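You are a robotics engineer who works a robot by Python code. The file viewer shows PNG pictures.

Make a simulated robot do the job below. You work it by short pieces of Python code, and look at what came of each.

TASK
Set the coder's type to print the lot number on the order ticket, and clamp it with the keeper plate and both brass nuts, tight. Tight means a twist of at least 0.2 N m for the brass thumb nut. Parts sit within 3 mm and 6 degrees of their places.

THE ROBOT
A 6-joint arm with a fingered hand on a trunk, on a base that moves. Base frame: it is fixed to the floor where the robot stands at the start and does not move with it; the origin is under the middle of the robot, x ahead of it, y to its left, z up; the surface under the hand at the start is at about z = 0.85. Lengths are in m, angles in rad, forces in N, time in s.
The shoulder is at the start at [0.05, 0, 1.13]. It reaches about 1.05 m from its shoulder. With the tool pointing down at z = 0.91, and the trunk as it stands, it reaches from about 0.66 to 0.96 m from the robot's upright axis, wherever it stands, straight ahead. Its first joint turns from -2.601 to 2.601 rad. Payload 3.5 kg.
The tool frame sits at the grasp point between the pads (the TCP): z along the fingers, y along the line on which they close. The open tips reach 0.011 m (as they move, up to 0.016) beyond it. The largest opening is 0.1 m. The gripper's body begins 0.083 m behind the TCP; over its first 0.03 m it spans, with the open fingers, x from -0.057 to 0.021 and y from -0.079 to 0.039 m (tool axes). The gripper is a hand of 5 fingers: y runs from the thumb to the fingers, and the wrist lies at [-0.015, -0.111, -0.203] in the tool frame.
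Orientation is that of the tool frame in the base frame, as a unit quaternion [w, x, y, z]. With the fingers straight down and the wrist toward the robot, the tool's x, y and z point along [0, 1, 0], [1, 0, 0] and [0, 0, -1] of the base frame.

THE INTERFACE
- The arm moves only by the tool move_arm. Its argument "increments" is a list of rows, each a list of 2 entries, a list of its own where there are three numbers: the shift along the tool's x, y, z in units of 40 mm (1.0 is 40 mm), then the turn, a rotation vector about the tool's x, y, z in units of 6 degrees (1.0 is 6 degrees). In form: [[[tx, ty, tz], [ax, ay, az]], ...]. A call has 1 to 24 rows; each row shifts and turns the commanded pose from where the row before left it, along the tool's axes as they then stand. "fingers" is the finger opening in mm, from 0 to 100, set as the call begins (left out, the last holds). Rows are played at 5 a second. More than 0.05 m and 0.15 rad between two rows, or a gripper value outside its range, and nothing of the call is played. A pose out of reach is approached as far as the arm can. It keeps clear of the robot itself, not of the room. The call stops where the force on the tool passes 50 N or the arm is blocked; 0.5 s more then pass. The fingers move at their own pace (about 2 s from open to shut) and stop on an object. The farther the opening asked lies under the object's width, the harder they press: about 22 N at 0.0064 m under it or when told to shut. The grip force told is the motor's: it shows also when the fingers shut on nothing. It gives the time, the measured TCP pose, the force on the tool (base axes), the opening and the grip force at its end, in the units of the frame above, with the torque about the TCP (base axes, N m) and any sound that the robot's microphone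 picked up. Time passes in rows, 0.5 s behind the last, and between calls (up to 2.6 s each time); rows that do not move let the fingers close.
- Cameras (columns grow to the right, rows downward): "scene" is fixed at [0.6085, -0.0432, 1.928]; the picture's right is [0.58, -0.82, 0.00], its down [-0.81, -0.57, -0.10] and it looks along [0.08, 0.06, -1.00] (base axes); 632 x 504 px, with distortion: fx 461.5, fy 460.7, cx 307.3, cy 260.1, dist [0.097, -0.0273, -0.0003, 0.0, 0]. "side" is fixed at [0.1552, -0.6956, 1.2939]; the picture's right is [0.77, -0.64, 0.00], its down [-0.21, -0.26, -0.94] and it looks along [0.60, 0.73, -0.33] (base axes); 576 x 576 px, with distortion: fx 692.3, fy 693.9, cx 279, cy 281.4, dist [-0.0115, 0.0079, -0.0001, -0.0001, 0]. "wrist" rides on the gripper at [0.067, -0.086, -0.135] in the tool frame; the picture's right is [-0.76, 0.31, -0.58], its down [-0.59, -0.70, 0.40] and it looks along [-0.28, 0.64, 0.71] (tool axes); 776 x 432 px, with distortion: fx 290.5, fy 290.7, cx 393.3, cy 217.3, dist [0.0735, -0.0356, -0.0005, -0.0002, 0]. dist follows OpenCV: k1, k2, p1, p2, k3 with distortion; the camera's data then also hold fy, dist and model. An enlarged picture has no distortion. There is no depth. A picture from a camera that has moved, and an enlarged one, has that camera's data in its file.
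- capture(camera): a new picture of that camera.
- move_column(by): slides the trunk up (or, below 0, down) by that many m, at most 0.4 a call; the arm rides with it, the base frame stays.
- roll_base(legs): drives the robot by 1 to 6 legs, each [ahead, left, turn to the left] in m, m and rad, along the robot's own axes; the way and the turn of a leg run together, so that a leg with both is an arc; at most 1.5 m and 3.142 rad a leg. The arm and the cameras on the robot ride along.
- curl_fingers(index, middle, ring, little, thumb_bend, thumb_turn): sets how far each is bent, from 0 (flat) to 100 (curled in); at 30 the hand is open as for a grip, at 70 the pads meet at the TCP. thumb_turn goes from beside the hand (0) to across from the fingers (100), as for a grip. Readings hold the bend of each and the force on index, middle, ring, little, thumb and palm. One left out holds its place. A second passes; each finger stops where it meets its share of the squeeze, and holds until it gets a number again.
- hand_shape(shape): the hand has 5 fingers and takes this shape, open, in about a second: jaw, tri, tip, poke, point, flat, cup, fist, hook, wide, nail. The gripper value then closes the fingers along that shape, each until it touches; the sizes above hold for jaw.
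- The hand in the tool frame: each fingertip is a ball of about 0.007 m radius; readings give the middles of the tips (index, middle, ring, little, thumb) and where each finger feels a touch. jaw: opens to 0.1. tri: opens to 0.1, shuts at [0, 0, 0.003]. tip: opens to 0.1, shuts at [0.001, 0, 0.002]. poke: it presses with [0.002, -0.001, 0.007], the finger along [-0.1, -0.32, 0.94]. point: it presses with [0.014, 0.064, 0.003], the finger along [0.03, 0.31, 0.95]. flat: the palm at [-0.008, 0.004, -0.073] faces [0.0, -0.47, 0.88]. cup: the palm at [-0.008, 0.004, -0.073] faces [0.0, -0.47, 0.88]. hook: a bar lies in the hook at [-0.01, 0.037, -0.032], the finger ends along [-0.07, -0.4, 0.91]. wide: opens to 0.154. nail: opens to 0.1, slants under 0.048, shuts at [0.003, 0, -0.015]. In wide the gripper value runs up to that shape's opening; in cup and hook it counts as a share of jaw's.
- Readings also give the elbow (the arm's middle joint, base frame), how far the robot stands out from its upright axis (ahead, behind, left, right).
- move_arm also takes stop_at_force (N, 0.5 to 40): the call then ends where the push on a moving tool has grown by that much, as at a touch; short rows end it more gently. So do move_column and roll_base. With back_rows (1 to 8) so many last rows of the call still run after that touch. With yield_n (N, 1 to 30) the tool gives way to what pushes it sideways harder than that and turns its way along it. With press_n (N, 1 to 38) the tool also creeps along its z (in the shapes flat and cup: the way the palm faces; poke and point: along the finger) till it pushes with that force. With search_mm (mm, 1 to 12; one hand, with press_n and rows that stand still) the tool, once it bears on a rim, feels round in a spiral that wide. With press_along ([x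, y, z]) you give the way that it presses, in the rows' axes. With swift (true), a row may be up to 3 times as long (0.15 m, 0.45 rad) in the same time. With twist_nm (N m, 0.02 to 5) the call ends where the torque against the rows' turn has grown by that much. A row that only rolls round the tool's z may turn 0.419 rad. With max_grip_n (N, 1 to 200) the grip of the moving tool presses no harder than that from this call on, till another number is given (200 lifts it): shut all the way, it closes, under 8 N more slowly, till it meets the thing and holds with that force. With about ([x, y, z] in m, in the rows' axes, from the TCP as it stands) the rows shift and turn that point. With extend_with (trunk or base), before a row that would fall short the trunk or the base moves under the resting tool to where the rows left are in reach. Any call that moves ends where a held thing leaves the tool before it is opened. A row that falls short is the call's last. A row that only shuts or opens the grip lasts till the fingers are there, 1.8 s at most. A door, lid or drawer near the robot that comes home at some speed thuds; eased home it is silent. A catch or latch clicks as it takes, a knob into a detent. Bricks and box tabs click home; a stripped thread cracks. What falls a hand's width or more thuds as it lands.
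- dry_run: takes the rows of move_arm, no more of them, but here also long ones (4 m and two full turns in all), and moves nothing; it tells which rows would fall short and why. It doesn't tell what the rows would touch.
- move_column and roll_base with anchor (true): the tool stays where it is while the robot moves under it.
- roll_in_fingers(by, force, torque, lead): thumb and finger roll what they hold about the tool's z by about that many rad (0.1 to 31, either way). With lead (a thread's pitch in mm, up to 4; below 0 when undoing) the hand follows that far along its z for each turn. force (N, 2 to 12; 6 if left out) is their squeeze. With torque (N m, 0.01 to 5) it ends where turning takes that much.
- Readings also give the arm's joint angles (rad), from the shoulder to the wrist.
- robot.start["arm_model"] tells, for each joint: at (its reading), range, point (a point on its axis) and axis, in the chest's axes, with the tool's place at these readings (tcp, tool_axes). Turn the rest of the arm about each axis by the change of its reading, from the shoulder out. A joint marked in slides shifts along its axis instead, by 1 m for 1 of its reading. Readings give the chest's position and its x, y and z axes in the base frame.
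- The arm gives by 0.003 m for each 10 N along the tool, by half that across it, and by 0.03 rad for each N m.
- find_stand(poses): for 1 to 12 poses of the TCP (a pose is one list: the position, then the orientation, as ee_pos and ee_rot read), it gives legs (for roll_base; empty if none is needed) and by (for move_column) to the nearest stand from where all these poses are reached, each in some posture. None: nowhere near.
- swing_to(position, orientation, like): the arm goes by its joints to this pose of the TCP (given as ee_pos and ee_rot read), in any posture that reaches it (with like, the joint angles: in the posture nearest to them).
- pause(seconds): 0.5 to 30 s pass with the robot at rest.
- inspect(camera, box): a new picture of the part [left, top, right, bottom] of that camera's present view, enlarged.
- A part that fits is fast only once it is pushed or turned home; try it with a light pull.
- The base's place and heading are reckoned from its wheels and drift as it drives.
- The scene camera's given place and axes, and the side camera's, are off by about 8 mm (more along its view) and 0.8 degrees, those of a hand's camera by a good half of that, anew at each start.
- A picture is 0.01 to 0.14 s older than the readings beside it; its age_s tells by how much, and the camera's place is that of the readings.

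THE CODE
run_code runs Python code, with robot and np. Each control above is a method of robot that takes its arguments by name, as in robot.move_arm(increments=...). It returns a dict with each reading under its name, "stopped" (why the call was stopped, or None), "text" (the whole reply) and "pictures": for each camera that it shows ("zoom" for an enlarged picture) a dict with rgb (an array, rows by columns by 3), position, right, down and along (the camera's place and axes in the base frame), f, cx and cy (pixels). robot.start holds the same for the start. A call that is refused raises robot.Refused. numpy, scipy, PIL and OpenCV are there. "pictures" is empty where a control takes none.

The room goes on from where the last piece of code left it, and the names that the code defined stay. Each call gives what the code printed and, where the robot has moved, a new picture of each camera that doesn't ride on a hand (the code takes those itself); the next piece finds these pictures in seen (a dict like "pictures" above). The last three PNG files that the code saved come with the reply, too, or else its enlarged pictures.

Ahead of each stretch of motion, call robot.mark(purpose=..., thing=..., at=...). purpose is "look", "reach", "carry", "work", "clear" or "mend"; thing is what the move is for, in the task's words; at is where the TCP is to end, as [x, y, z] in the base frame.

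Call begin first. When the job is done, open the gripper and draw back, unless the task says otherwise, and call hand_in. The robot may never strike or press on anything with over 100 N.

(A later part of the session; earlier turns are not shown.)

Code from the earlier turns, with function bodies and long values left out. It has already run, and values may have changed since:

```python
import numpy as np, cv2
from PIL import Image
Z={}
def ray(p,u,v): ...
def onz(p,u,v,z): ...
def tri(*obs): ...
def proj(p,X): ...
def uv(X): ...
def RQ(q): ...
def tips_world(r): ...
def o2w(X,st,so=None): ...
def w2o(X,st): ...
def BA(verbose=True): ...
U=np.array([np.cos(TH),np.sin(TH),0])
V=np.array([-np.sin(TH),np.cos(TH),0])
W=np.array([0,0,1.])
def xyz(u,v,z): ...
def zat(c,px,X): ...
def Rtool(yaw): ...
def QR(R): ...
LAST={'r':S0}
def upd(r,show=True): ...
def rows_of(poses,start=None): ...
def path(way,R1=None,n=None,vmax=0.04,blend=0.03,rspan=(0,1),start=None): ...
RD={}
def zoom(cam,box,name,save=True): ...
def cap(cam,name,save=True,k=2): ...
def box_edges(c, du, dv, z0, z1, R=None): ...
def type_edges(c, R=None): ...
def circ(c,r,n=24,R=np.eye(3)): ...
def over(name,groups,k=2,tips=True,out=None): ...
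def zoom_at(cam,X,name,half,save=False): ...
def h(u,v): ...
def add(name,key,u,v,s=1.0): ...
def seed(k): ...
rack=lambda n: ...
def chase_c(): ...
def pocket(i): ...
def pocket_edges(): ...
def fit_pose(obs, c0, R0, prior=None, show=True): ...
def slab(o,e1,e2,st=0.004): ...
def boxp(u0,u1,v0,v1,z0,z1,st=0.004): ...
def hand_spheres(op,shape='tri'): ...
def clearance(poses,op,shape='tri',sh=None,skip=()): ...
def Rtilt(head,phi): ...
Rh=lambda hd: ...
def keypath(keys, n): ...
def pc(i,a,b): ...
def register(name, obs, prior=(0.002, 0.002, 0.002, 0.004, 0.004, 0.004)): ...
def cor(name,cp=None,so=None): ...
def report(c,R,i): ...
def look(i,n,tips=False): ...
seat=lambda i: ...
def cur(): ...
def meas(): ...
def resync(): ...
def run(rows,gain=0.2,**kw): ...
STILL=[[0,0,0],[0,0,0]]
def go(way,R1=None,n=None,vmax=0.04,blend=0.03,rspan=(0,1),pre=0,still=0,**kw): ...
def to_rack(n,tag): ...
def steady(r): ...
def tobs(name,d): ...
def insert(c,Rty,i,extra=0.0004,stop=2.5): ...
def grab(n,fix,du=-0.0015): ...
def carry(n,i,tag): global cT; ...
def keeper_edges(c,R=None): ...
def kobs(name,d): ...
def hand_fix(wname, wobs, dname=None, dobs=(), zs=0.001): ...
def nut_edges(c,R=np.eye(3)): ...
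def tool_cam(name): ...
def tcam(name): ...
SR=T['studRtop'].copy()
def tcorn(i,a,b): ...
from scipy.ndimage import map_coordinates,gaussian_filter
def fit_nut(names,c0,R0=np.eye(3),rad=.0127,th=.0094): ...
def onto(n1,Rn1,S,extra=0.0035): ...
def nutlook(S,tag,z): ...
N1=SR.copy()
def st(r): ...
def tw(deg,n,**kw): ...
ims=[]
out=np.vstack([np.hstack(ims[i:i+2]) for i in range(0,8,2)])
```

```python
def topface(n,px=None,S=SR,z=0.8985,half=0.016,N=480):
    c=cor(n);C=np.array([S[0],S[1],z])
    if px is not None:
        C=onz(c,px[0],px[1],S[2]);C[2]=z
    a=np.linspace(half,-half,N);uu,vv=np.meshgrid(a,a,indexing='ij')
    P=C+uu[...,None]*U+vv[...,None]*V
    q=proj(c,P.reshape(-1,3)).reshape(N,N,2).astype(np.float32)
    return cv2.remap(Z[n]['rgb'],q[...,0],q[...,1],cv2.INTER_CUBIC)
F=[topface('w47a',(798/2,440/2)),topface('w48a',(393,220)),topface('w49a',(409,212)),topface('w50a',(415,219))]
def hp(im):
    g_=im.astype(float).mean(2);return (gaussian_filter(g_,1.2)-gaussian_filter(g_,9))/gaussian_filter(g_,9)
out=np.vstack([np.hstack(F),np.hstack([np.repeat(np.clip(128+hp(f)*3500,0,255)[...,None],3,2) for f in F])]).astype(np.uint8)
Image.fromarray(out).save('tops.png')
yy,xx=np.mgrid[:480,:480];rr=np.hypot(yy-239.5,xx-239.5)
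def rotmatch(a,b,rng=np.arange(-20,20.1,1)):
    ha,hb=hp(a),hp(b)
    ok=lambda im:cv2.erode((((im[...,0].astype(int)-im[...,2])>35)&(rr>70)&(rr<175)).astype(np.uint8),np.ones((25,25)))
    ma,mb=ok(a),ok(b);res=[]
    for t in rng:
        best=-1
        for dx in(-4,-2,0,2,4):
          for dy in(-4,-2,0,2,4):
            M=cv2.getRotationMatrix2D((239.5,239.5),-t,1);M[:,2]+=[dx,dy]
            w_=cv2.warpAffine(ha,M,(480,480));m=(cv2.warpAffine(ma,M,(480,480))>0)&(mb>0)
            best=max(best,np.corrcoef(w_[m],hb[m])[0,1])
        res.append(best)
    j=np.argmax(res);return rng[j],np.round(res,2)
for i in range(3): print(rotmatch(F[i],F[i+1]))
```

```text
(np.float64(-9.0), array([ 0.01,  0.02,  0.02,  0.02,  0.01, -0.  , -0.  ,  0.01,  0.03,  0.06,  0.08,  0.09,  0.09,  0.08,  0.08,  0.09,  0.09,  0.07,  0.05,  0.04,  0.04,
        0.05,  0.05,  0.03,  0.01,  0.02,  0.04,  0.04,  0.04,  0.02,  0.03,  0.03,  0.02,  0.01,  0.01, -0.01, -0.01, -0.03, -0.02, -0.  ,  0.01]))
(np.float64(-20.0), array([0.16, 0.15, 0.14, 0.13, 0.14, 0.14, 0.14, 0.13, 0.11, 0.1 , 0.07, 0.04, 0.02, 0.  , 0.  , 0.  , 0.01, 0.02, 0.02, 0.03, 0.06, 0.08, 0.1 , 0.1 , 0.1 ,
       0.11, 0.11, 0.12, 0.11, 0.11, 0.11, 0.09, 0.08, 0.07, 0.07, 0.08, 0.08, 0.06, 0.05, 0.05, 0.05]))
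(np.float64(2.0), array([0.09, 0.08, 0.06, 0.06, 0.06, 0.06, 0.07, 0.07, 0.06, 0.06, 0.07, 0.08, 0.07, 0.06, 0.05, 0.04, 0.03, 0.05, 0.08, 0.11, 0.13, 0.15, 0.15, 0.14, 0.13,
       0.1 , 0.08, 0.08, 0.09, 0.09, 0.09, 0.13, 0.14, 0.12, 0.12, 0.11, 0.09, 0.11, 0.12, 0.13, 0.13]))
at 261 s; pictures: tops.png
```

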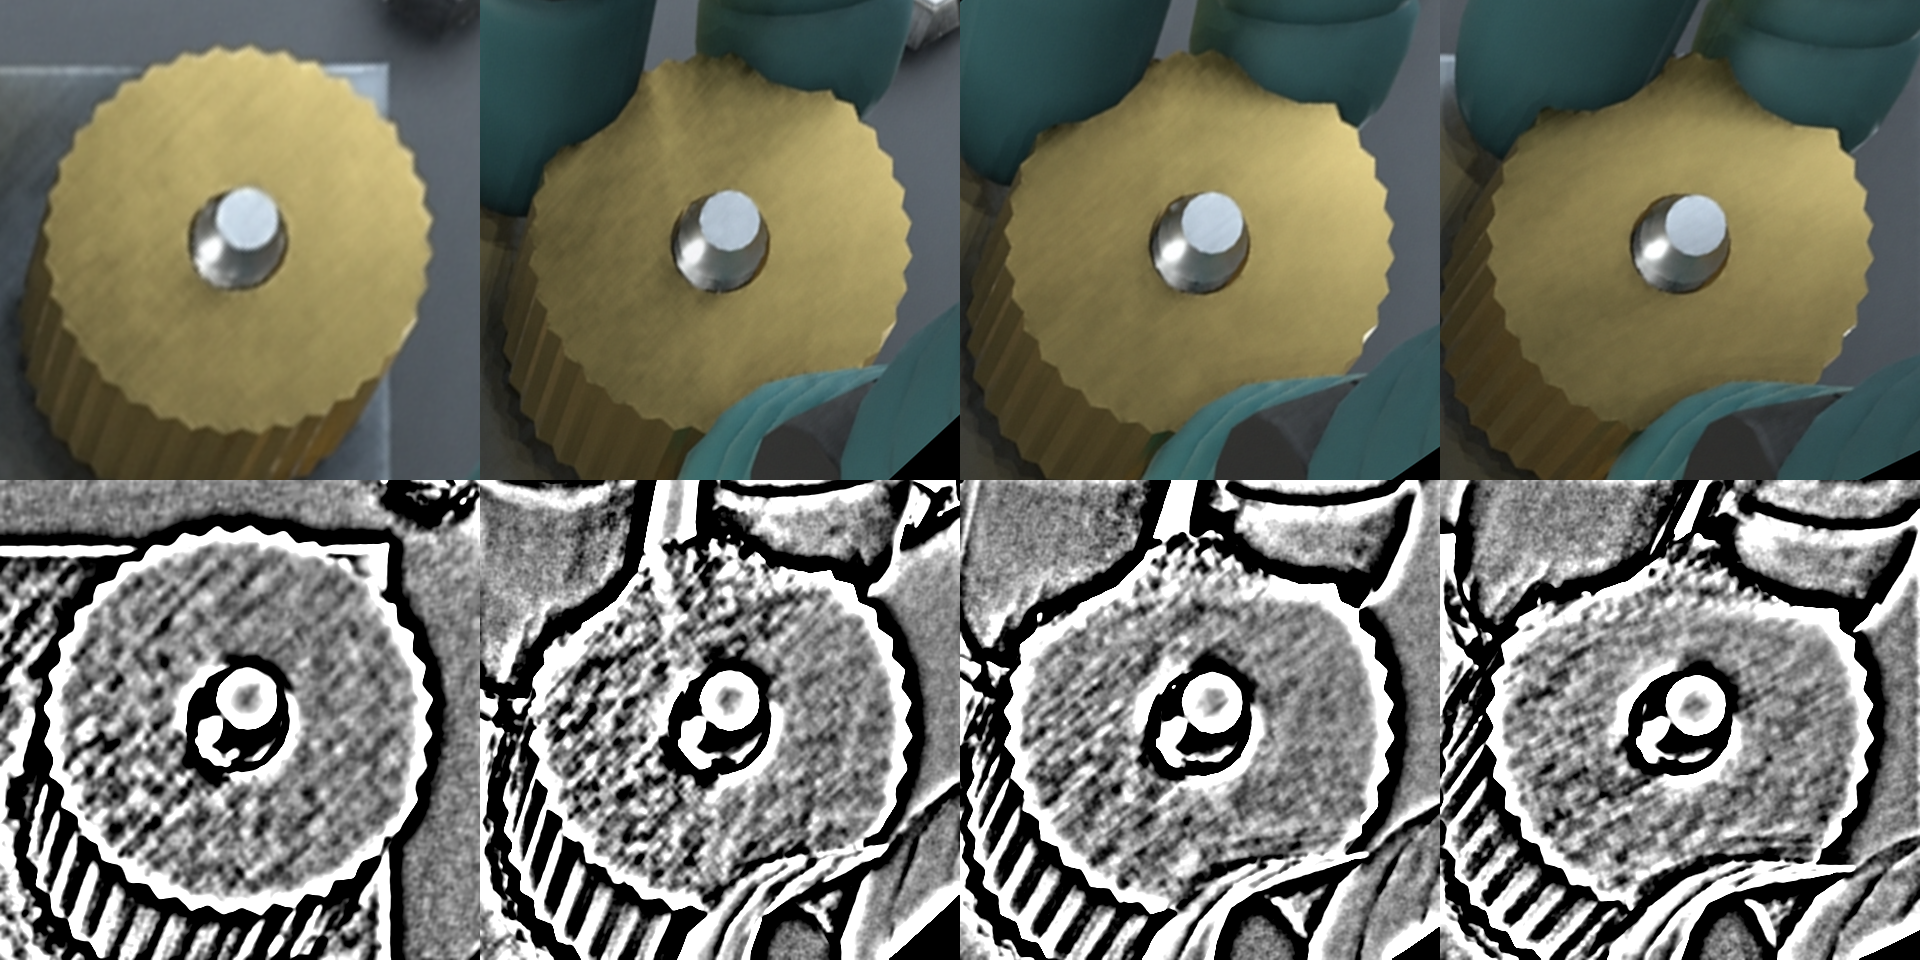

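```python
r=upd(robot.pause(seconds=0.5));st(r);print(r['text'])
```

```text
t 261.9 stop None | pos [ 0.5114 -0.1805  0.8968] uv [ 0.495  -0.2215  0.8968] rot err [-0.24 -0.09 -2.55] | F [-2.2, -3.8, -0.5] M [-0.01, -0.04, 0.15] open 0.015 grip 21.7 ff [11.6, 7.8, 0.0, 0.1, 21.7, 0.1]
tips [[0.0084, 0.0138, 0.0042], [-0.0101, 0.0112, 0.0033], [-0.0026, -0.018, 0.002]] 
touch [[0.0084, 0.0101, 0.0034], [-0.0069, 0.0084, 0.0035], None, None, [-0.0008, -0.0136, 0.0016]] bend [65.0, 67.0, 100.0, 100.0, 65.0, 100.0]
time_s: 261.9
ee_pos: [0.5114, -0.1805, 0.8968]
ee_rot: [0.002, 0.694, 0.72, -0.001]
ft_force: [-2.2, -3.8, -0.5]
mean force: [-1.47, -3.01, -0.02]
wrist_torque: [-0.01, -0.04, 0.15]
opening: 0.015
gripper_force: 21.7
shape: tri
bend: [65.0, 67.0, 100.0, 100.0, 65.0, 100.0]
finger forces: [11.6, 7.8, 0.0, 0.1, 21.7, 0.1]
fingertips: [[0.0084, 0.0138, 0.0042], [-0.0101, 0.0112, 0.0033], [-0.0228, -0.0201, -0.055], [-0.0315, -0.0164, -0.0634], [-0.0026, -0.018, 0.002]]
touch: [[0.0084, 0.0101, 0.0034], [-0.0069, 0.0084, 0.0035], -, -, [-0.0008, -0.0136, 0.0016]]
joint angles: [0.286, 1.515, 0.0, 0.051, 0.239, -0.906, -0.408]
elbow: [0.3078, -0.1684, 1.1089]
trunk travel left (down, up): [-0.625, 0.085]
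robot x, y, heading: [-0.1574, -0.0511, -0.002]
stands out: [0.719, 0.351, 0.311, 0.31]
chest position: [-0.1594, -0.0504, 1.1294]
chest axes: [[1.0, 0.0019, 0.0008], [-0.0019, 1.0, 0.0], [-0.0008, 0.0, 1.0]]
at 262 s; pictures: scene, side
```

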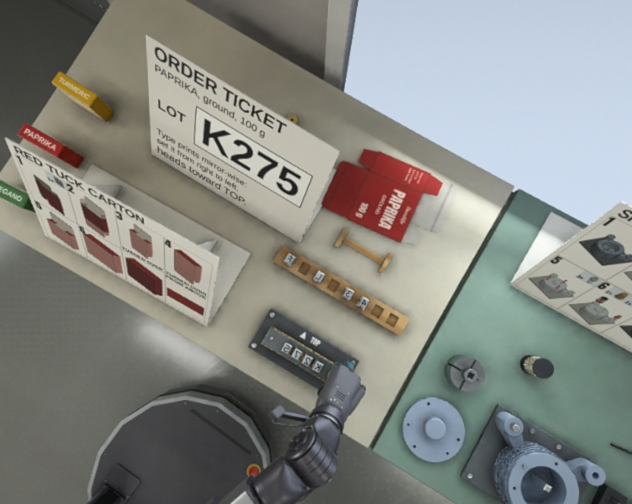

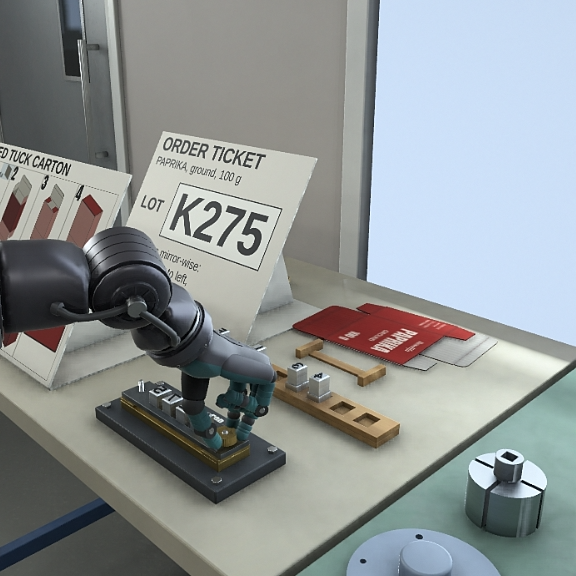

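```python
for n,px in (('w48a',(393,220)),('w49a',(409,212)),('w50a',(415,219))):
    z=RD[n]['ee_pos'][2]-0.9005
    print(n,'stud top in tool mm',(1000*onz(tcam(n),*px,-0.0025)).round(2),'cx,cy',Z[n]['cx'],Z[n]['cy'],Z[n]['f'],RD[n]['joint angles'])
ims=[]
for n in('w48a','w49a','w50a'):
    M=np.array([[1,0,Z['w48a']['cx']-Z[n]['cx']],[0,1,Z['w48a']['cy']-Z[n]['cy']]],float)
    im=cv2.warpAffine(Z[n]['rgb'],M,(776,432))[:,180:680]
    im=cv2.resize(im,None,fx=1.3,fy=1.3).copy()
    for x in range(0,650,50): cv2.line(im,(x,0),(x,560),(255,0,0),1)
    for y in range(0,560,50): cv2.line(im,(0,y),(650,y),(255,0,0),1)
    ims.append(im)
Image.fromarray(np.hstack(ims)).save('cmp.png')
```

```text
w48a stud top in tool mm [ 0.69 -0.96 -2.5 ] cx,cy 454.7 -134.4 1741.5 [0.337, 1.515, 0.0, 0.07, 0.452, -1.021, -0.801]
w49a stud top in tool mm [ 0.86 -1.13 -2.5 ] cx,cy 472.7 -143.0 1741.5 [0.312, 1.517, 0.0, 0.059, 0.358, -0.962, -0.623]
w50a stud top in tool mm [ 1.5  -1.36 -2.5 ] cx,cy 484.7 -134.7 1743.0 [0.286, 1.515, 0.0, 0.051, 0.239, -0.906, -0.407]
at 262 s; pictures: cmp.png
```

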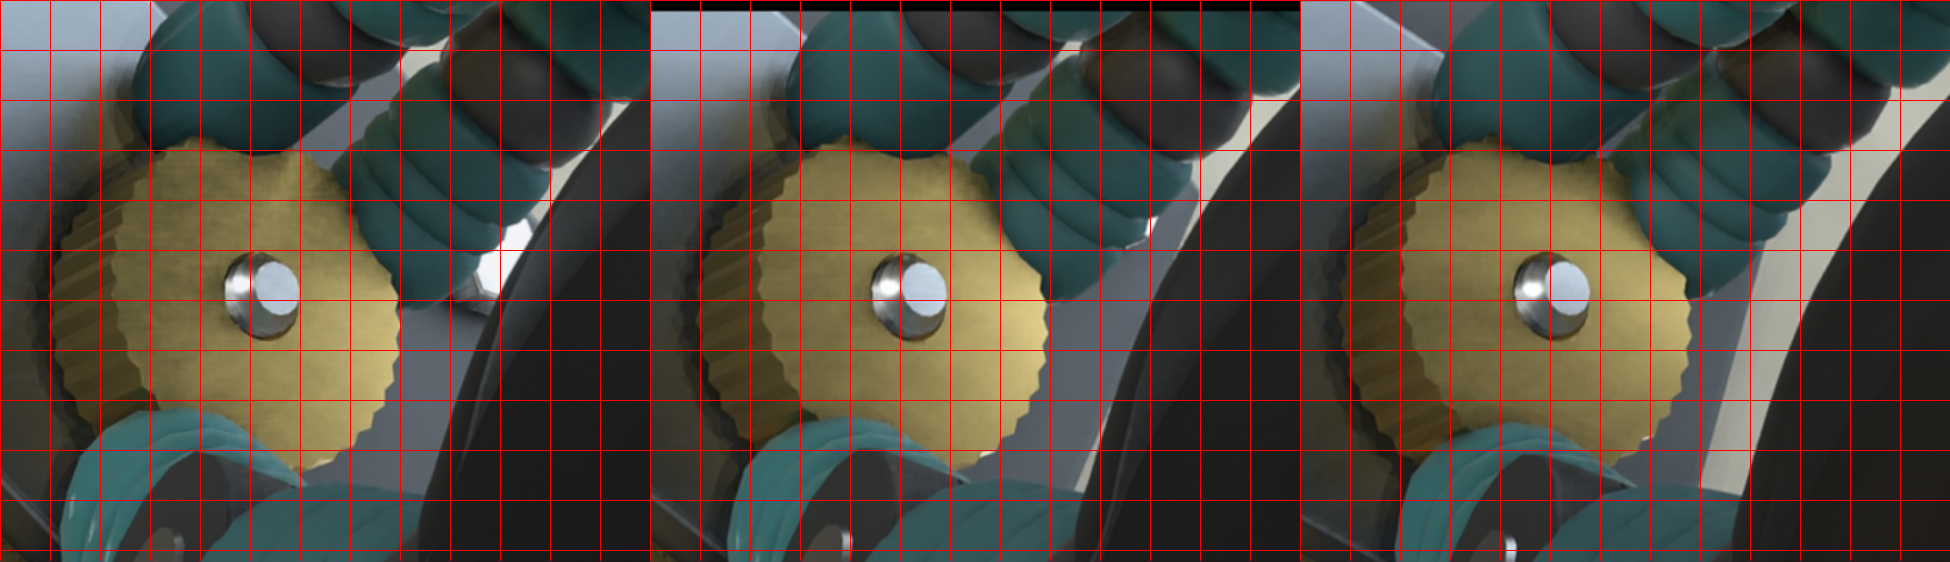

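```python
r=run([[[0.0006/0.04,0,0],[0,0,3.5/6]]]*3+[STILL],twist_nm=0.17);st(r)
def nl(tag):
    cap('wrist','wcur',save=False)
    zoom_at('wrist',N1,f'w{tag}a',65,save=True);zoom_at('side',N1,f'd{tag}a',48,save=True)
nl(51)
def knurl(names):
    ims=[]
    for n in names:
        c=cor(n);u,v=proj(c,N1-W*0.005)[0];im=Z[n]['rgb']
        M=np.array([[4,0,330-4*u],[0,4,-20-4*v]])
        ims.append(cv2.warpAffine(im,M,(700,260),flags=cv2.INTER_CUBIC))
    Image.fromarray(np.clip(np.vstack(ims).astype(float)*1.6,0,255).astype(np.uint8)).save('knurl.png')
knurl(['d49a','d50a','d51a'])
```

```text
t 262.8 stop None | pos [ 0.5106 -0.1773  0.8979] uv [ 0.4945 -0.2182  0.8979] rot err [  0.01  -0.32 -13.42] | F [-2.9, -3.8, -1.3] M [0.0, 0.02, 0.22] open 0.0143 grip 21.9 ff [9.8, 9.8, 0.0, 0.0, 20.6, 0.0]
  reading - estimate mm [-0.3 -0.3  0.1]
tips [[0.0092, 0.0132, 0.0029], [-0.0113, 0.0131, 0.003], [0.0027, -0.018, 0.0032]] 
touch [[0.0071, 0.0094, 0.003], [-0.0088, 0.0097, 0.0025], None, None, [0.0019, -0.0138, 0.0034]] bend [66.0, 66.0, 100.0, 100.0, 61.0, 100.0]
at 263 s; pictures: scene, side, w51a.png, d51a.png, knurl.png
```

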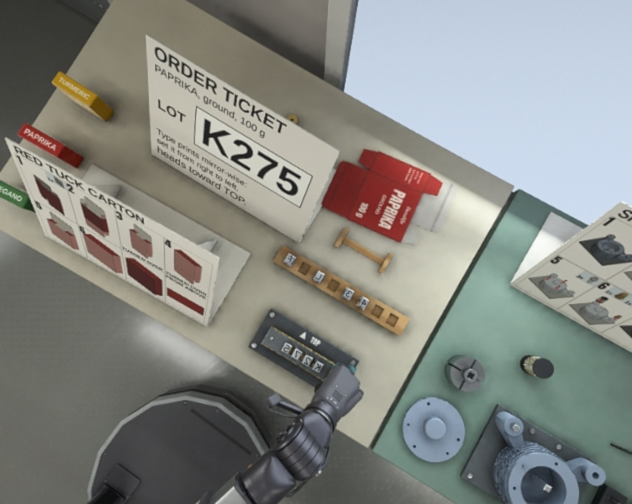

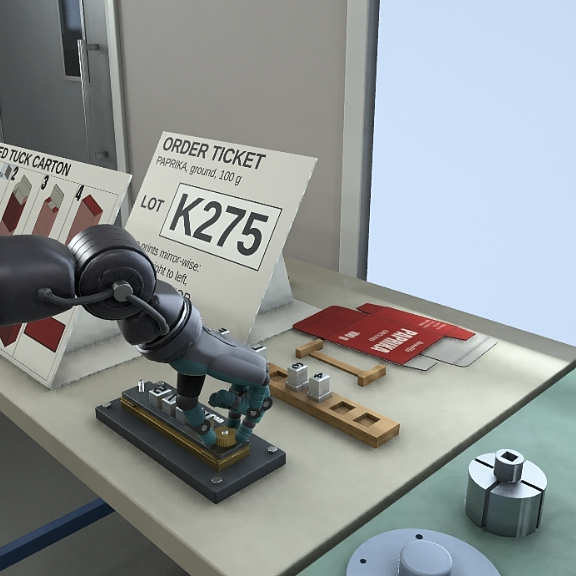

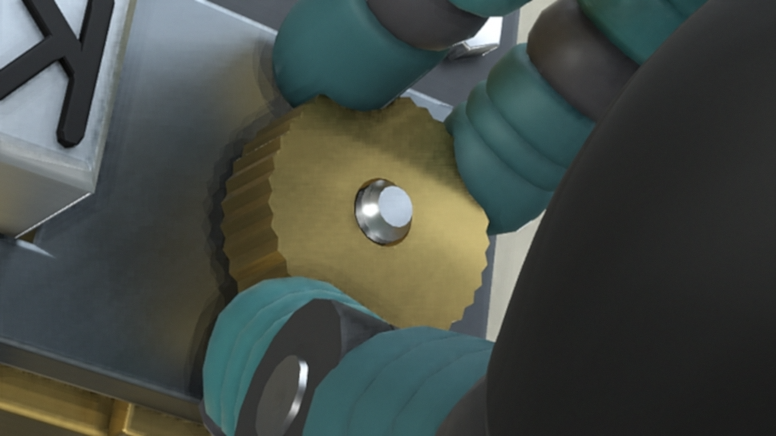

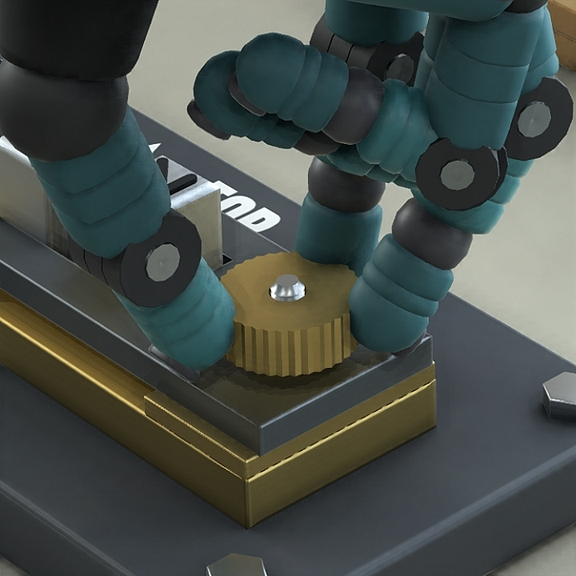

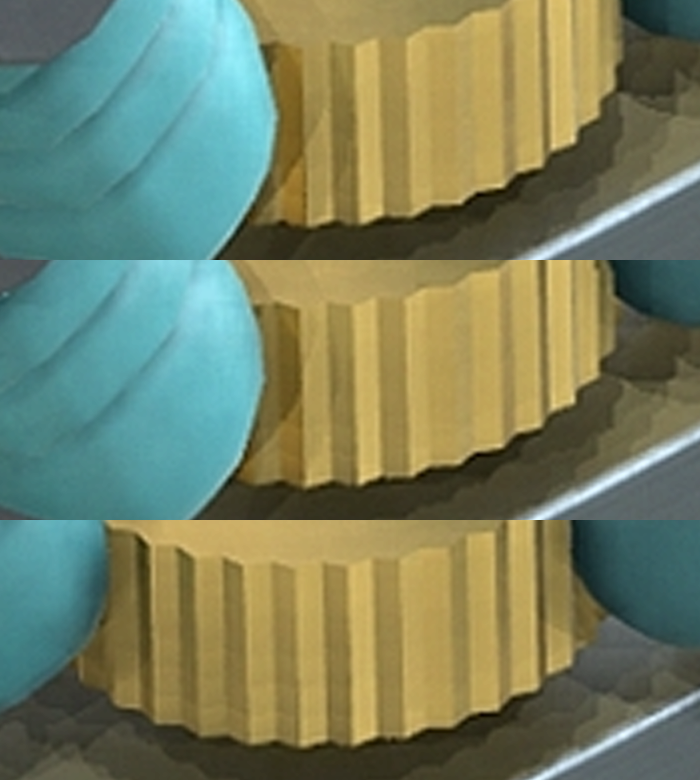

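```python
r=robot.move_arm(increments=[[[0,0,0],[0,0,2.5/6]]]*3+[STILL],about=[0.002,-0.0138,0.003],twist_nm=0.11);upd(r);st(r);resync();print(r['text'].splitlines()[-1])
nl(52)
knurl(['d50a','d51a','d52a'])
```

```text
t 263.8 stop None | pos [ 0.5104 -0.1773  0.8979] uv [ 0.4943 -0.2182  0.8979] rot err [ -0.07  -0.25 -20.51] | F [-2.9, 0.3, 0.6] M [-0.04, 0.0, 0.22] open 0.0146 grip 22.4 ff [11.3, 10.2, 0.1, 0.0, 21.0, 0.1]
tips [[0.0092, 0.0132, 0.0029], [-0.0104, 0.0138, 0.0037], [-0.0003, -0.018, 0.0018]] 
touch [[0.0076, 0.0101, 0.0022], [-0.0077, 0.0095, 0.0046], None, None, [0.001, -0.0136, 0.0022]] bend [67.0, 65.0, 100.0, 100.0, 65.0, 100.0]
chest axes: [[1.0, 0.0021, 0.0009], [-0.0021, 1.0, -0.0004], [-0.0009, 0.0004, 1.0]]
at 264 s; pictures: scene, side, w52a.png, d52a.png, knurl.png
```

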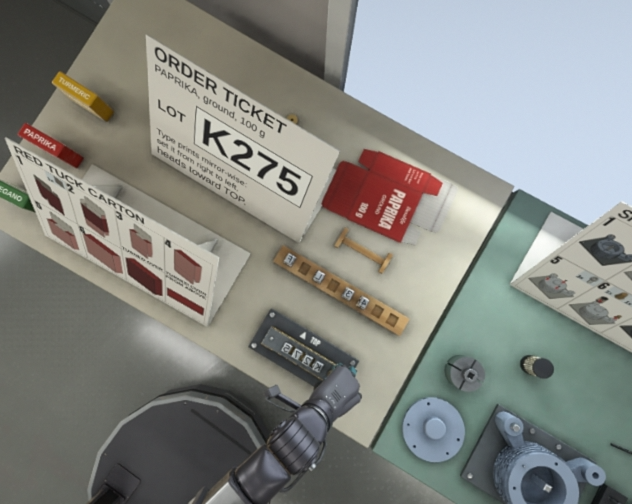

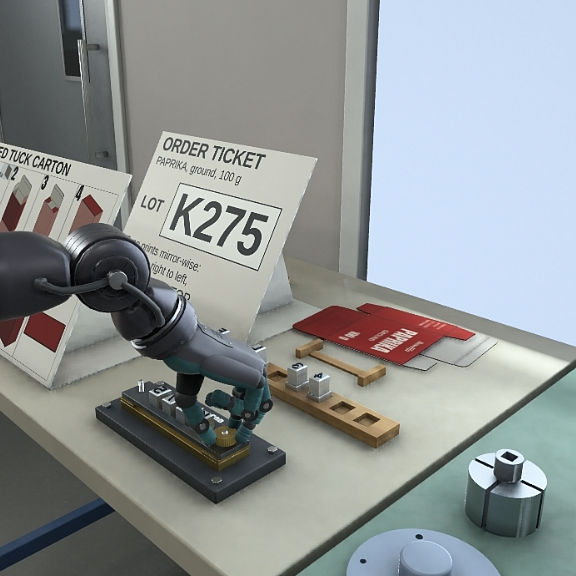

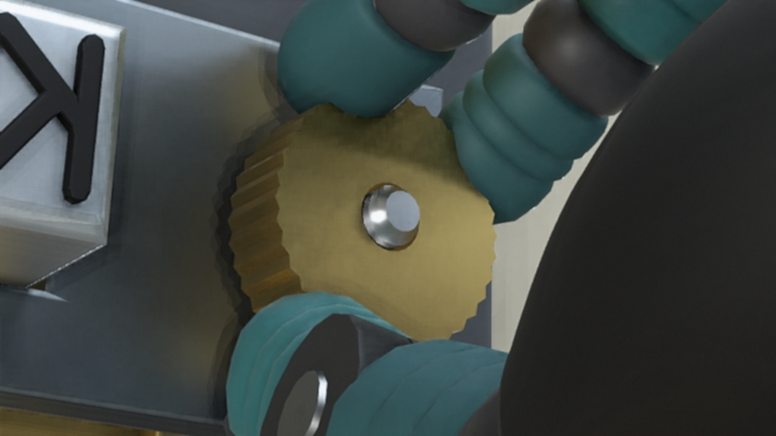

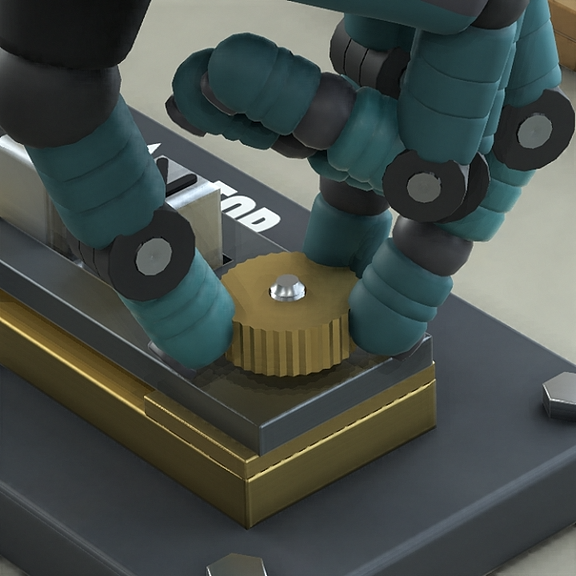

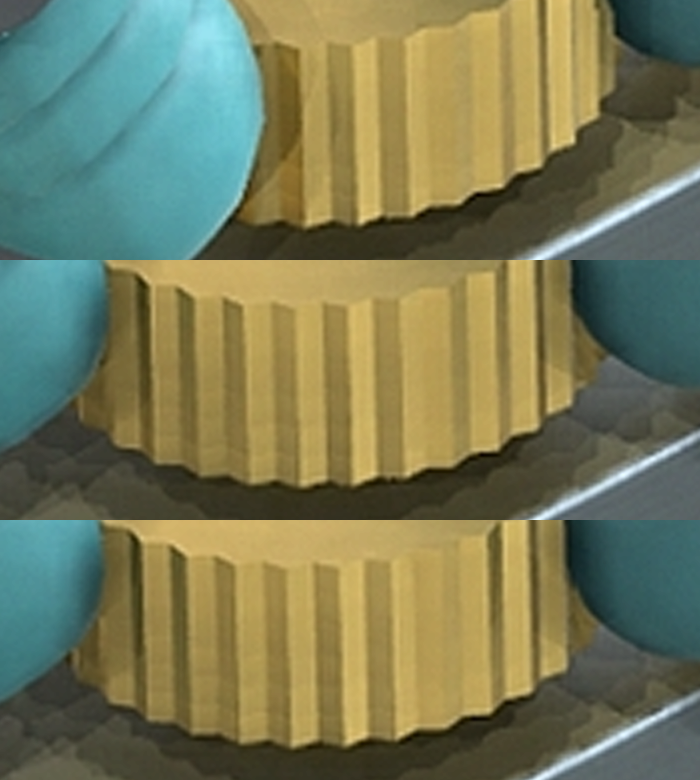

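```python
r=robot.move_arm(increments=[[[0,0,0],[0,0,3/6]]]*3+[STILL],about=[0.0,-0.002,0.003],twist_nm=0.11);upd(r);st(r);resync();print(r['text'].splitlines()[-1])
nl(53)
knurl(['d51a','d52a','d53a'])
```

```text
t 264.9 stop None | pos [ 0.5101 -0.1778  0.8979] uv [ 0.494  -0.2187  0.8979] rot err [ -0.07  -0.25 -29.57] | F [-2.4, -0.2, -0.7] M [-0.01, 0.0, 0.22] open 0.0148 grip 21.5 ff [12.7, 11.1, 0.0, 0.0, 21.0, 0.1]
tips [[0.0101, 0.0127, 0.0027], [-0.0104, 0.0138, 0.0037], [-0.0012, -0.0186, 0.0026]] 
touch [[0.007, 0.0096, 0.0029], [-0.0073, 0.012, 0.0036], None, None, [-0.0002, -0.0132, 0.002]] bend [66.0, 65.0, 100.0, 100.0, 65.0, 100.0]
chest axes: [[1.0, 0.0019, 0.0008], [-0.0019, 1.0, -0.0004], [-0.0008, 0.0004, 1.0]]
at 265 s; pictures: scene, side, w53a.png, d53a.png, knurl.png
```

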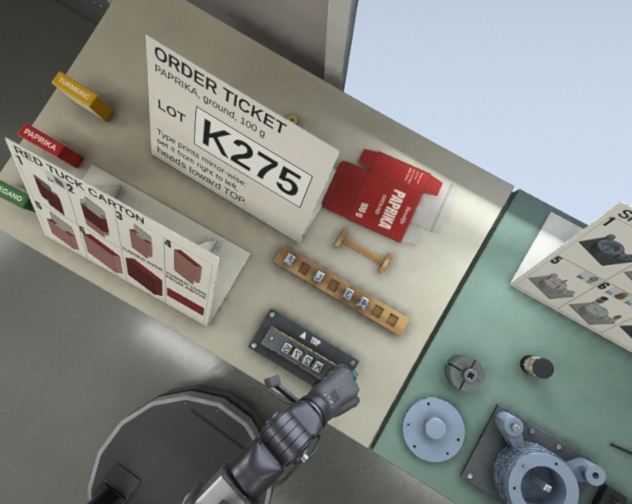

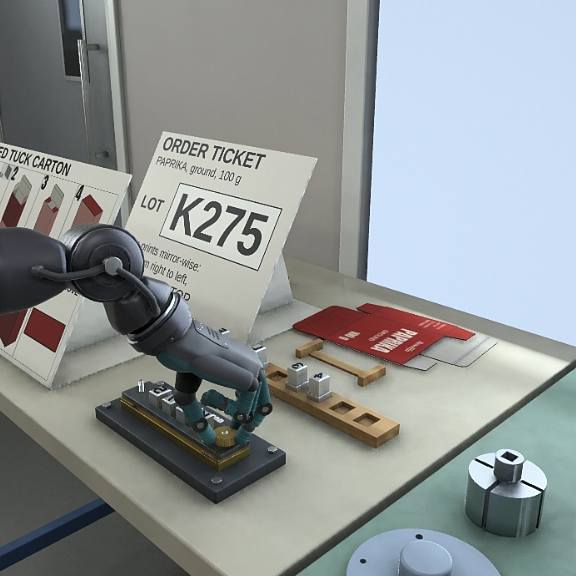

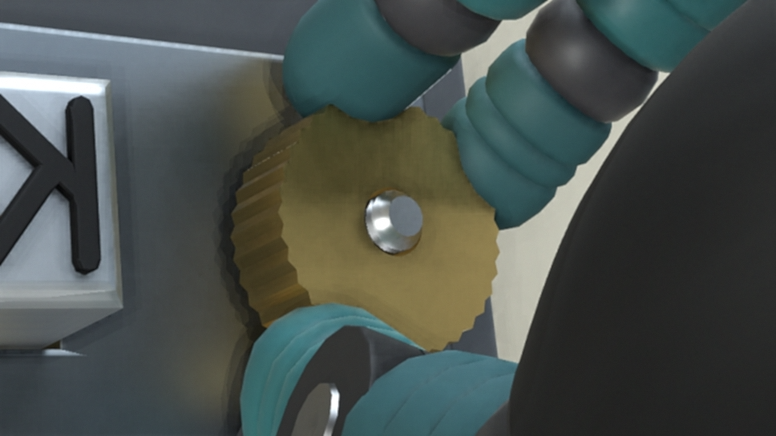

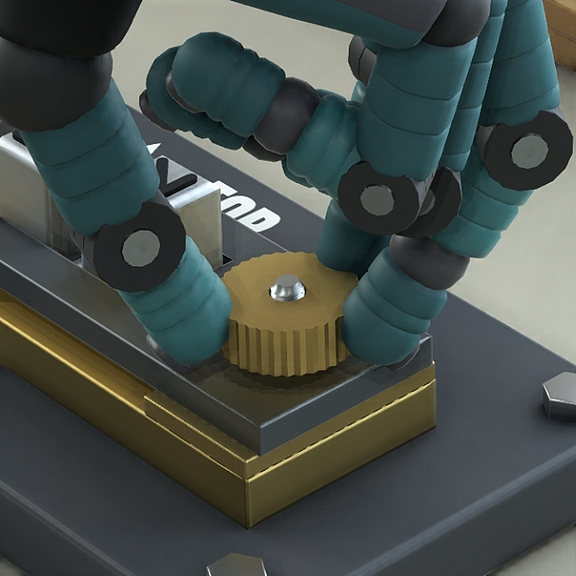

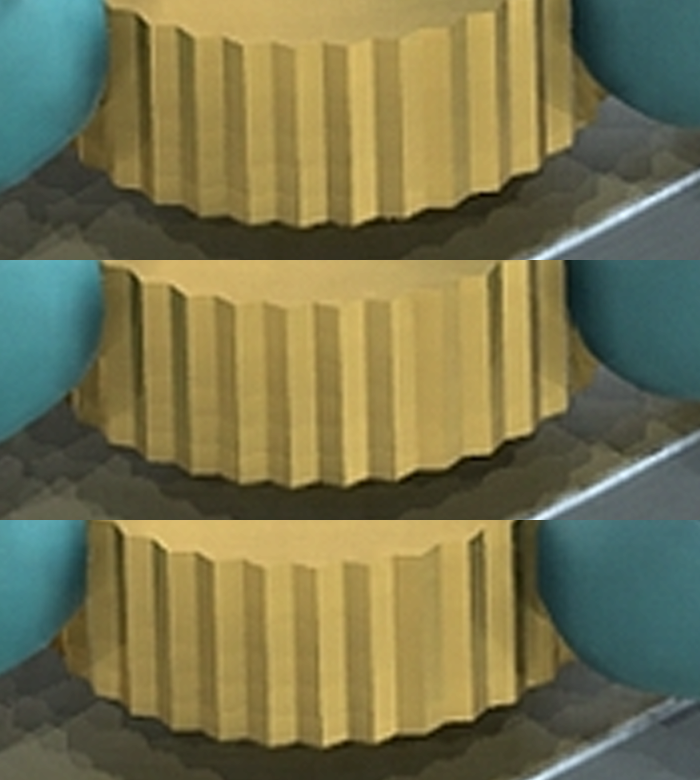

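```python
r=robot.move_arm(increments=[[[0,0,0],[0,0,3/6]]]*4+[STILL],about=[0.0,0.0,0.003],twist_nm=0.11);upd(r);st(r);resync();print(r['text'].splitlines()[-1])
nl(54)
knurl(['d52a','d53a','d54a'])
```

```text
t 266.0 stop None | pos [ 0.5114 -0.1777  0.8987] uv [ 0.4953 -0.2187  0.8987] rot err [  0.01  -0.33 -41.84] | F [1.5, 3.1, 0.2] M [-0.02, -0.03, 0.18] open 0.0157 grip 21.8 ff [13.1, 13.7, 0.0, 0.1, 19.1, 0.0]
tips [[0.0103, 0.0121, 0.0036], [-0.0088, 0.0152, 0.0041], [0.0032, -0.017, 0.0014]] 
touch [[0.0069, 0.0091, 0.0033], [-0.0058, 0.0108, 0.0039], None, None, [0.0031, -0.0133, 0.0016]] bend [67.0, 64.0, 100.0, 100.0, 61.0, 100.0]
chest axes: [[1.0, 0.002, 0.0004], [-0.002, 1.0, -0.0008], [-0.0004, 0.0008, 1.0]]
at 266 s; pictures: scene, side, w54a.png, d54a.png, knurl.png
```

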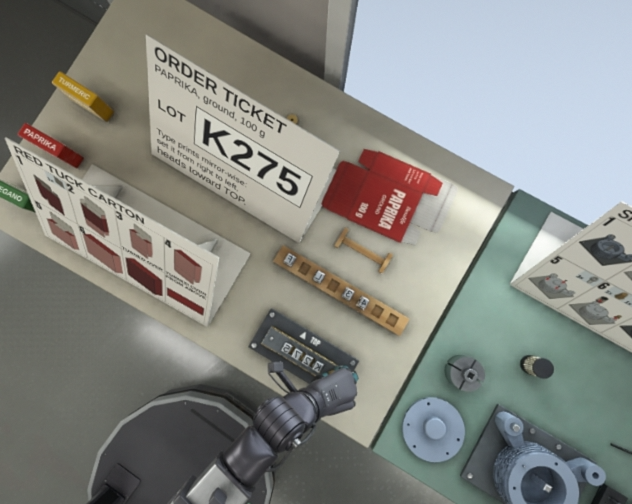

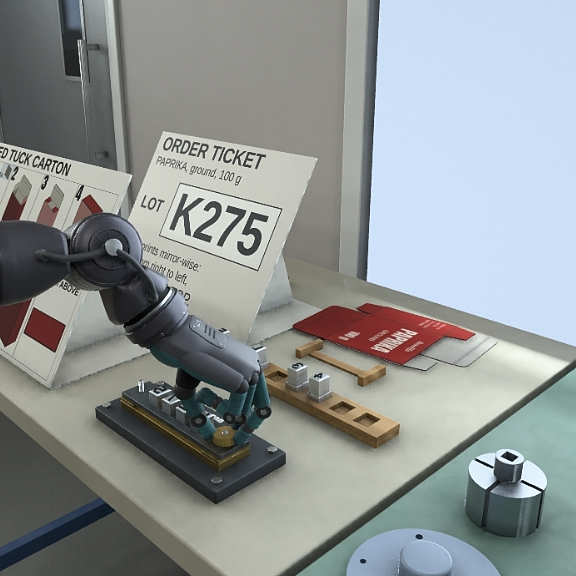

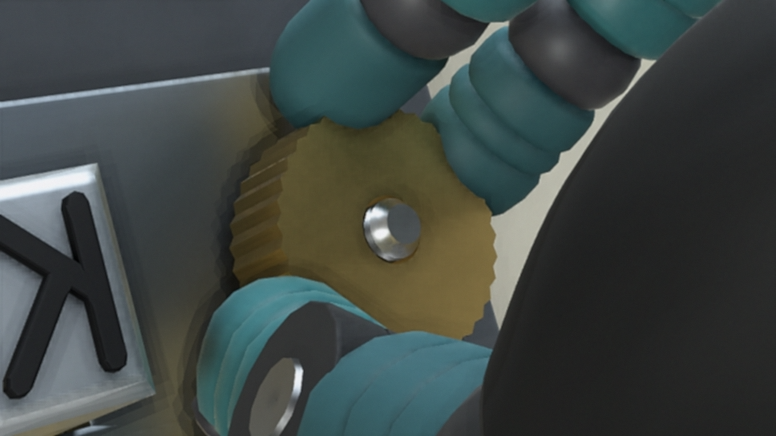

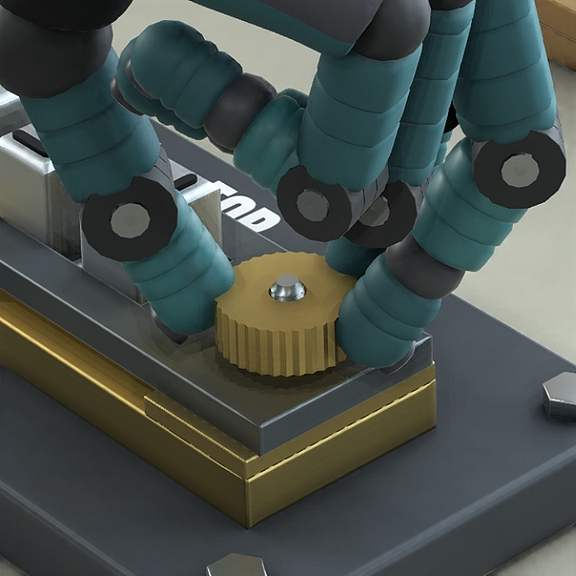

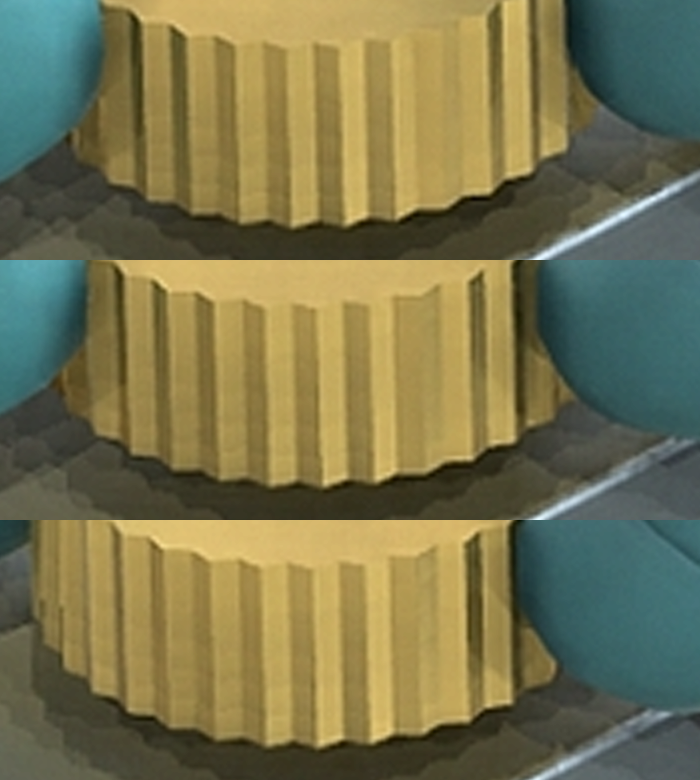

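```python
tgt=xyz(0.4940,-0.2184,0.8973)
robot.mark(purpose='work',thing='brass thumb nut',at=list(map(float,tgt)))
p,R=cur()
P=keypath([(p,-41.8,0),(tgt+W*0.003,-28,0),(tgt+W*0.003,4,0),(tgt,16,0)],10)
r=run([STILL]+rows_of(P),fingers=37)
cap('wrist','wcur',save=False)
zoom_at('wrist',N1,'w55a',65,save=True);zoom_at('side',N1,'d55a',48,save=True)
knurl(['d53a','d54a','d55a'])
def stud_px(n,guess=None):
    im=Z[n]['rgb'].astype(int);u,v=proj(cor(n),SR)[0]
    return u,v
print(stud_px('w55a'))
```

```text
t 270.4 stop None | pos [ 0.5086 -0.1804  0.8971] uv [ 0.4923 -0.2211  0.8971] rot err [-0.08  0.08 16.12] | F [-0.9, -0.8, 1.1] M [-0.02, -0.02, 0.02] open 0.0391 grip 0.1 ff [0.0, 0.0, 0.0, 0.1, 0.0, 0.0]
  reading - estimate mm [-1.7 -2.7 -0.2]
(np.float64(401.2947380408476), np.float64(215.4688282875641))
at 270 s; pictures: scene, side, w55a.png, d55a.png, knurl.png
```

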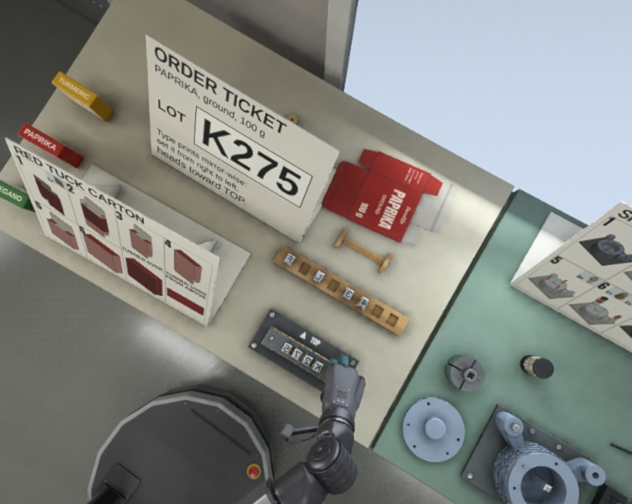

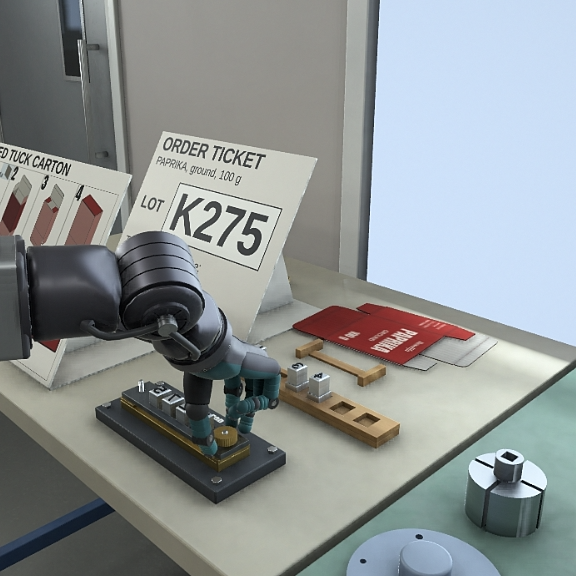

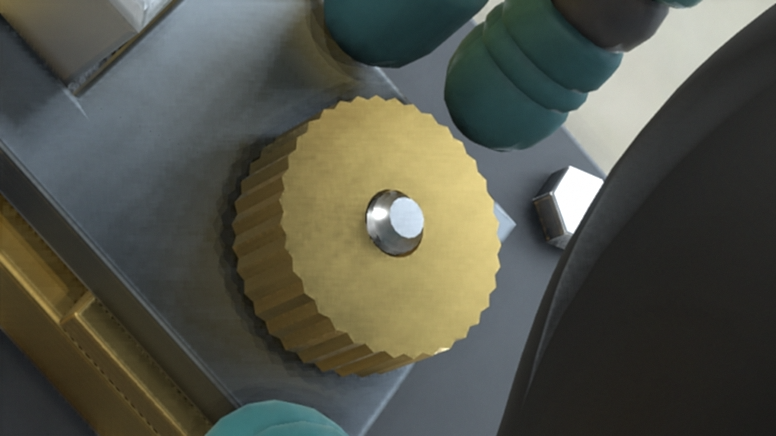

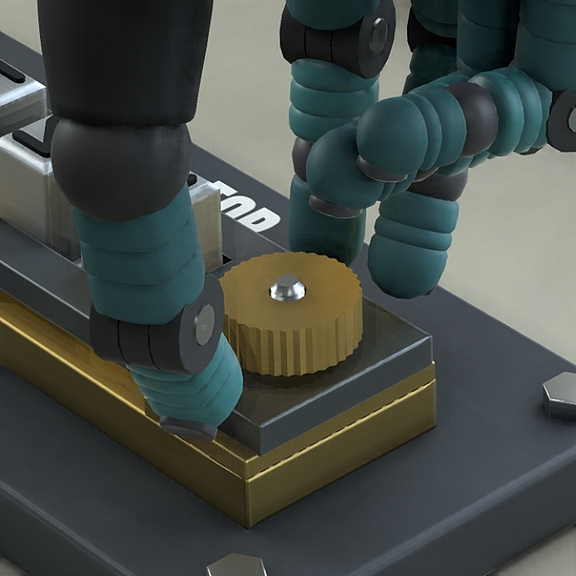

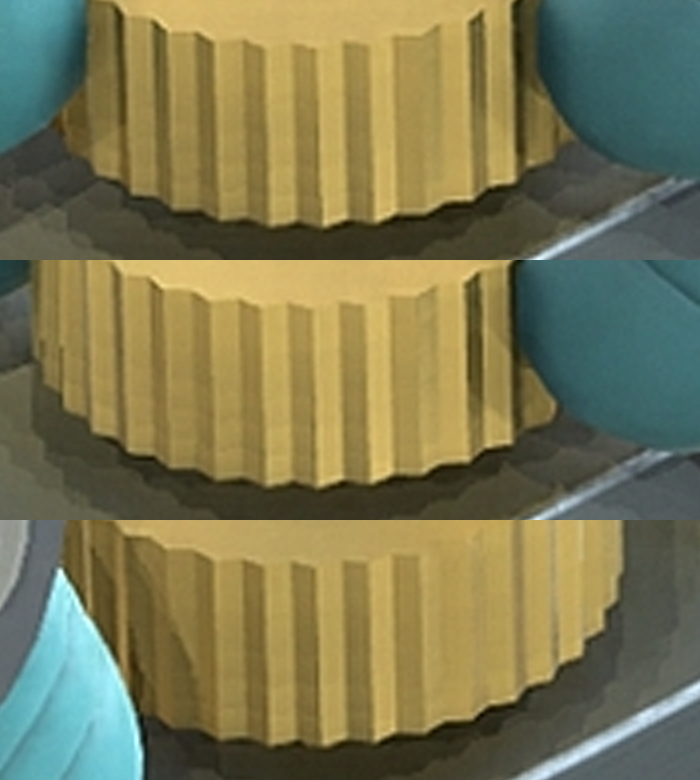

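```python
for n,px in (('w48a',(393,220)),('w49a',(409,212)),('w50a',(415,219)),('w51a',(395,207)),('w52a',(403,210)),('w53a',(406,216)),('w54a',(403,224)),('w55a',(406,217))):
    r=RD[n];print(n,'stud top in tool mm',(1000*onz(tcam(n),*px,-0.0025)).round(2),'reading',uv(r['ee_pos']),'z alt',(1000*onz(tcam(n),*px,-0.0035)).round(2))
print(LAST['r']['fingertips'])
```

```text
w48a stud top in tool mm [ 0.69 -0.96 -2.5 ] reading [ 0.495  -0.2195  0.8984] z alt [ 1.15 -1.56 -3.5 ]
w49a stud top in tool mm [ 0.86 -1.13 -2.5 ] reading [ 0.4951 -0.2197  0.8985] z alt [ 1.33 -1.74 -3.5 ]
w50a stud top in tool mm [ 1.5  -1.36 -2.5 ] reading [ 0.4953 -0.2214  0.8968] z alt [ 1.96 -1.97 -3.5 ]
w51a stud top in tool mm [-0.49 -1.44 -2.5 ] reading [ 0.4945 -0.2182  0.8979] z alt [-0.02 -2.05 -3.5 ]
w52a stud top in tool mm [-0.59 -1.03 -2.5 ] reading [ 0.4943 -0.2182  0.8979] z alt [-0.12 -1.63 -3.5 ]
w53a stud top in tool mm [-0.17 -0.95 -2.5 ] reading [ 0.494  -0.2187  0.8979] z alt [ 0.31 -1.56 -3.5 ]
w54a stud top in tool mm [-1.35 -1.11 -2.5 ] reading [ 0.4953 -0.2187  0.8987] z alt [-0.87 -1.71 -3.5 ]
w55a stud top in tool mm [-0.14  0.96 -2.5 ] reading [ 0.4923 -0.2211  0.8971] z alt [ 0.33  0.34 -3.5 ]
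[[0.0092, 0.025, 0.0032], [-0.0075, 0.0274, 0.004], [-0.0237, -0.0151, -0.0409], [-0.0329, -0.0161, -0.0488], [-0.0002, -0.0272, 0.002]]
at 270 s; pictures: none, as the robot has not moved
```

```python
r=run([STILL]*4,fingers=0);st(r)
r=robot.move_arm(increments=[[[0.0004/0.04,0,0],[0,0,1]]]*2+[[[0,0,0],[0,0,1]]]*3,twist_nm=0.26);upd(r);st(r);resync();print(r['text'].splitlines()[-1])
nl(56)
knurl(['d54a','d55a','d56a'])
```

```text
t 272.7 stop None | pos [ 0.5101 -0.1789  0.898 ] uv [ 0.4939 -0.2198  0.898 ] rot err [-0.09  0.24 15.7 ] | F [0.7, 1.9, 0.4] M [-0.04, 0.02, -0.11] open 0.0222 grip 16.3 ff [6.8, 7.8, 0.0, 0.1, 11.9, 0.0]
  reading - estimate mm [ 0.2 -0.8  0.7]
tips [[0.0081, 0.016, 0.0045], [-0.0082, 0.0194, 0.0037], [-0.0004, -0.0201, 0.0027]] 
touch [[0.0064, 0.012, 0.0038], [-0.0047, 0.0211, 0.0124], None, None, [-0.0046, -0.0198, 0.0105]] bend [64.0, 59.0, 99.0, 100.0, 61.0, 100.0]
t 274.2 stop stopped in row 5: the torque grew by the amount asked; the commanded pose is now the measured one | pos [ 0.5089 -0.176   0.8972] uv [ 0.4929 -0.2168  0.8972] rot err [ 0.26 -0.39 -4.26] | F [-0.6, 2.3, -0.1] M [0.03, -0.09, 0.31] open 0.018 grip 22.4 ff [10.0, 11.8, 0.1, 0.0, 20.0, 0.1]
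tips [[0.0089, 0.0128, 0.0034], [-0.0092, 0.021, 0.0037], [-0.0042, -0.0168, 0.0021]] 
touch [[0.0063, 0.0101, 0.0036], [-0.0121, 0.0221, 0.0126], None, None, [-0.0028, -0.0133, 0.0018]] bend [66.0, 59.0, 100.0, 100.0, 65.0, 100.0]
stopped in row 5: the torque grew by the amount asked; the commanded pose is now the measured one
at 274 s; pictures: scene, side, w56a.png, d56a.png, knurl.png
```

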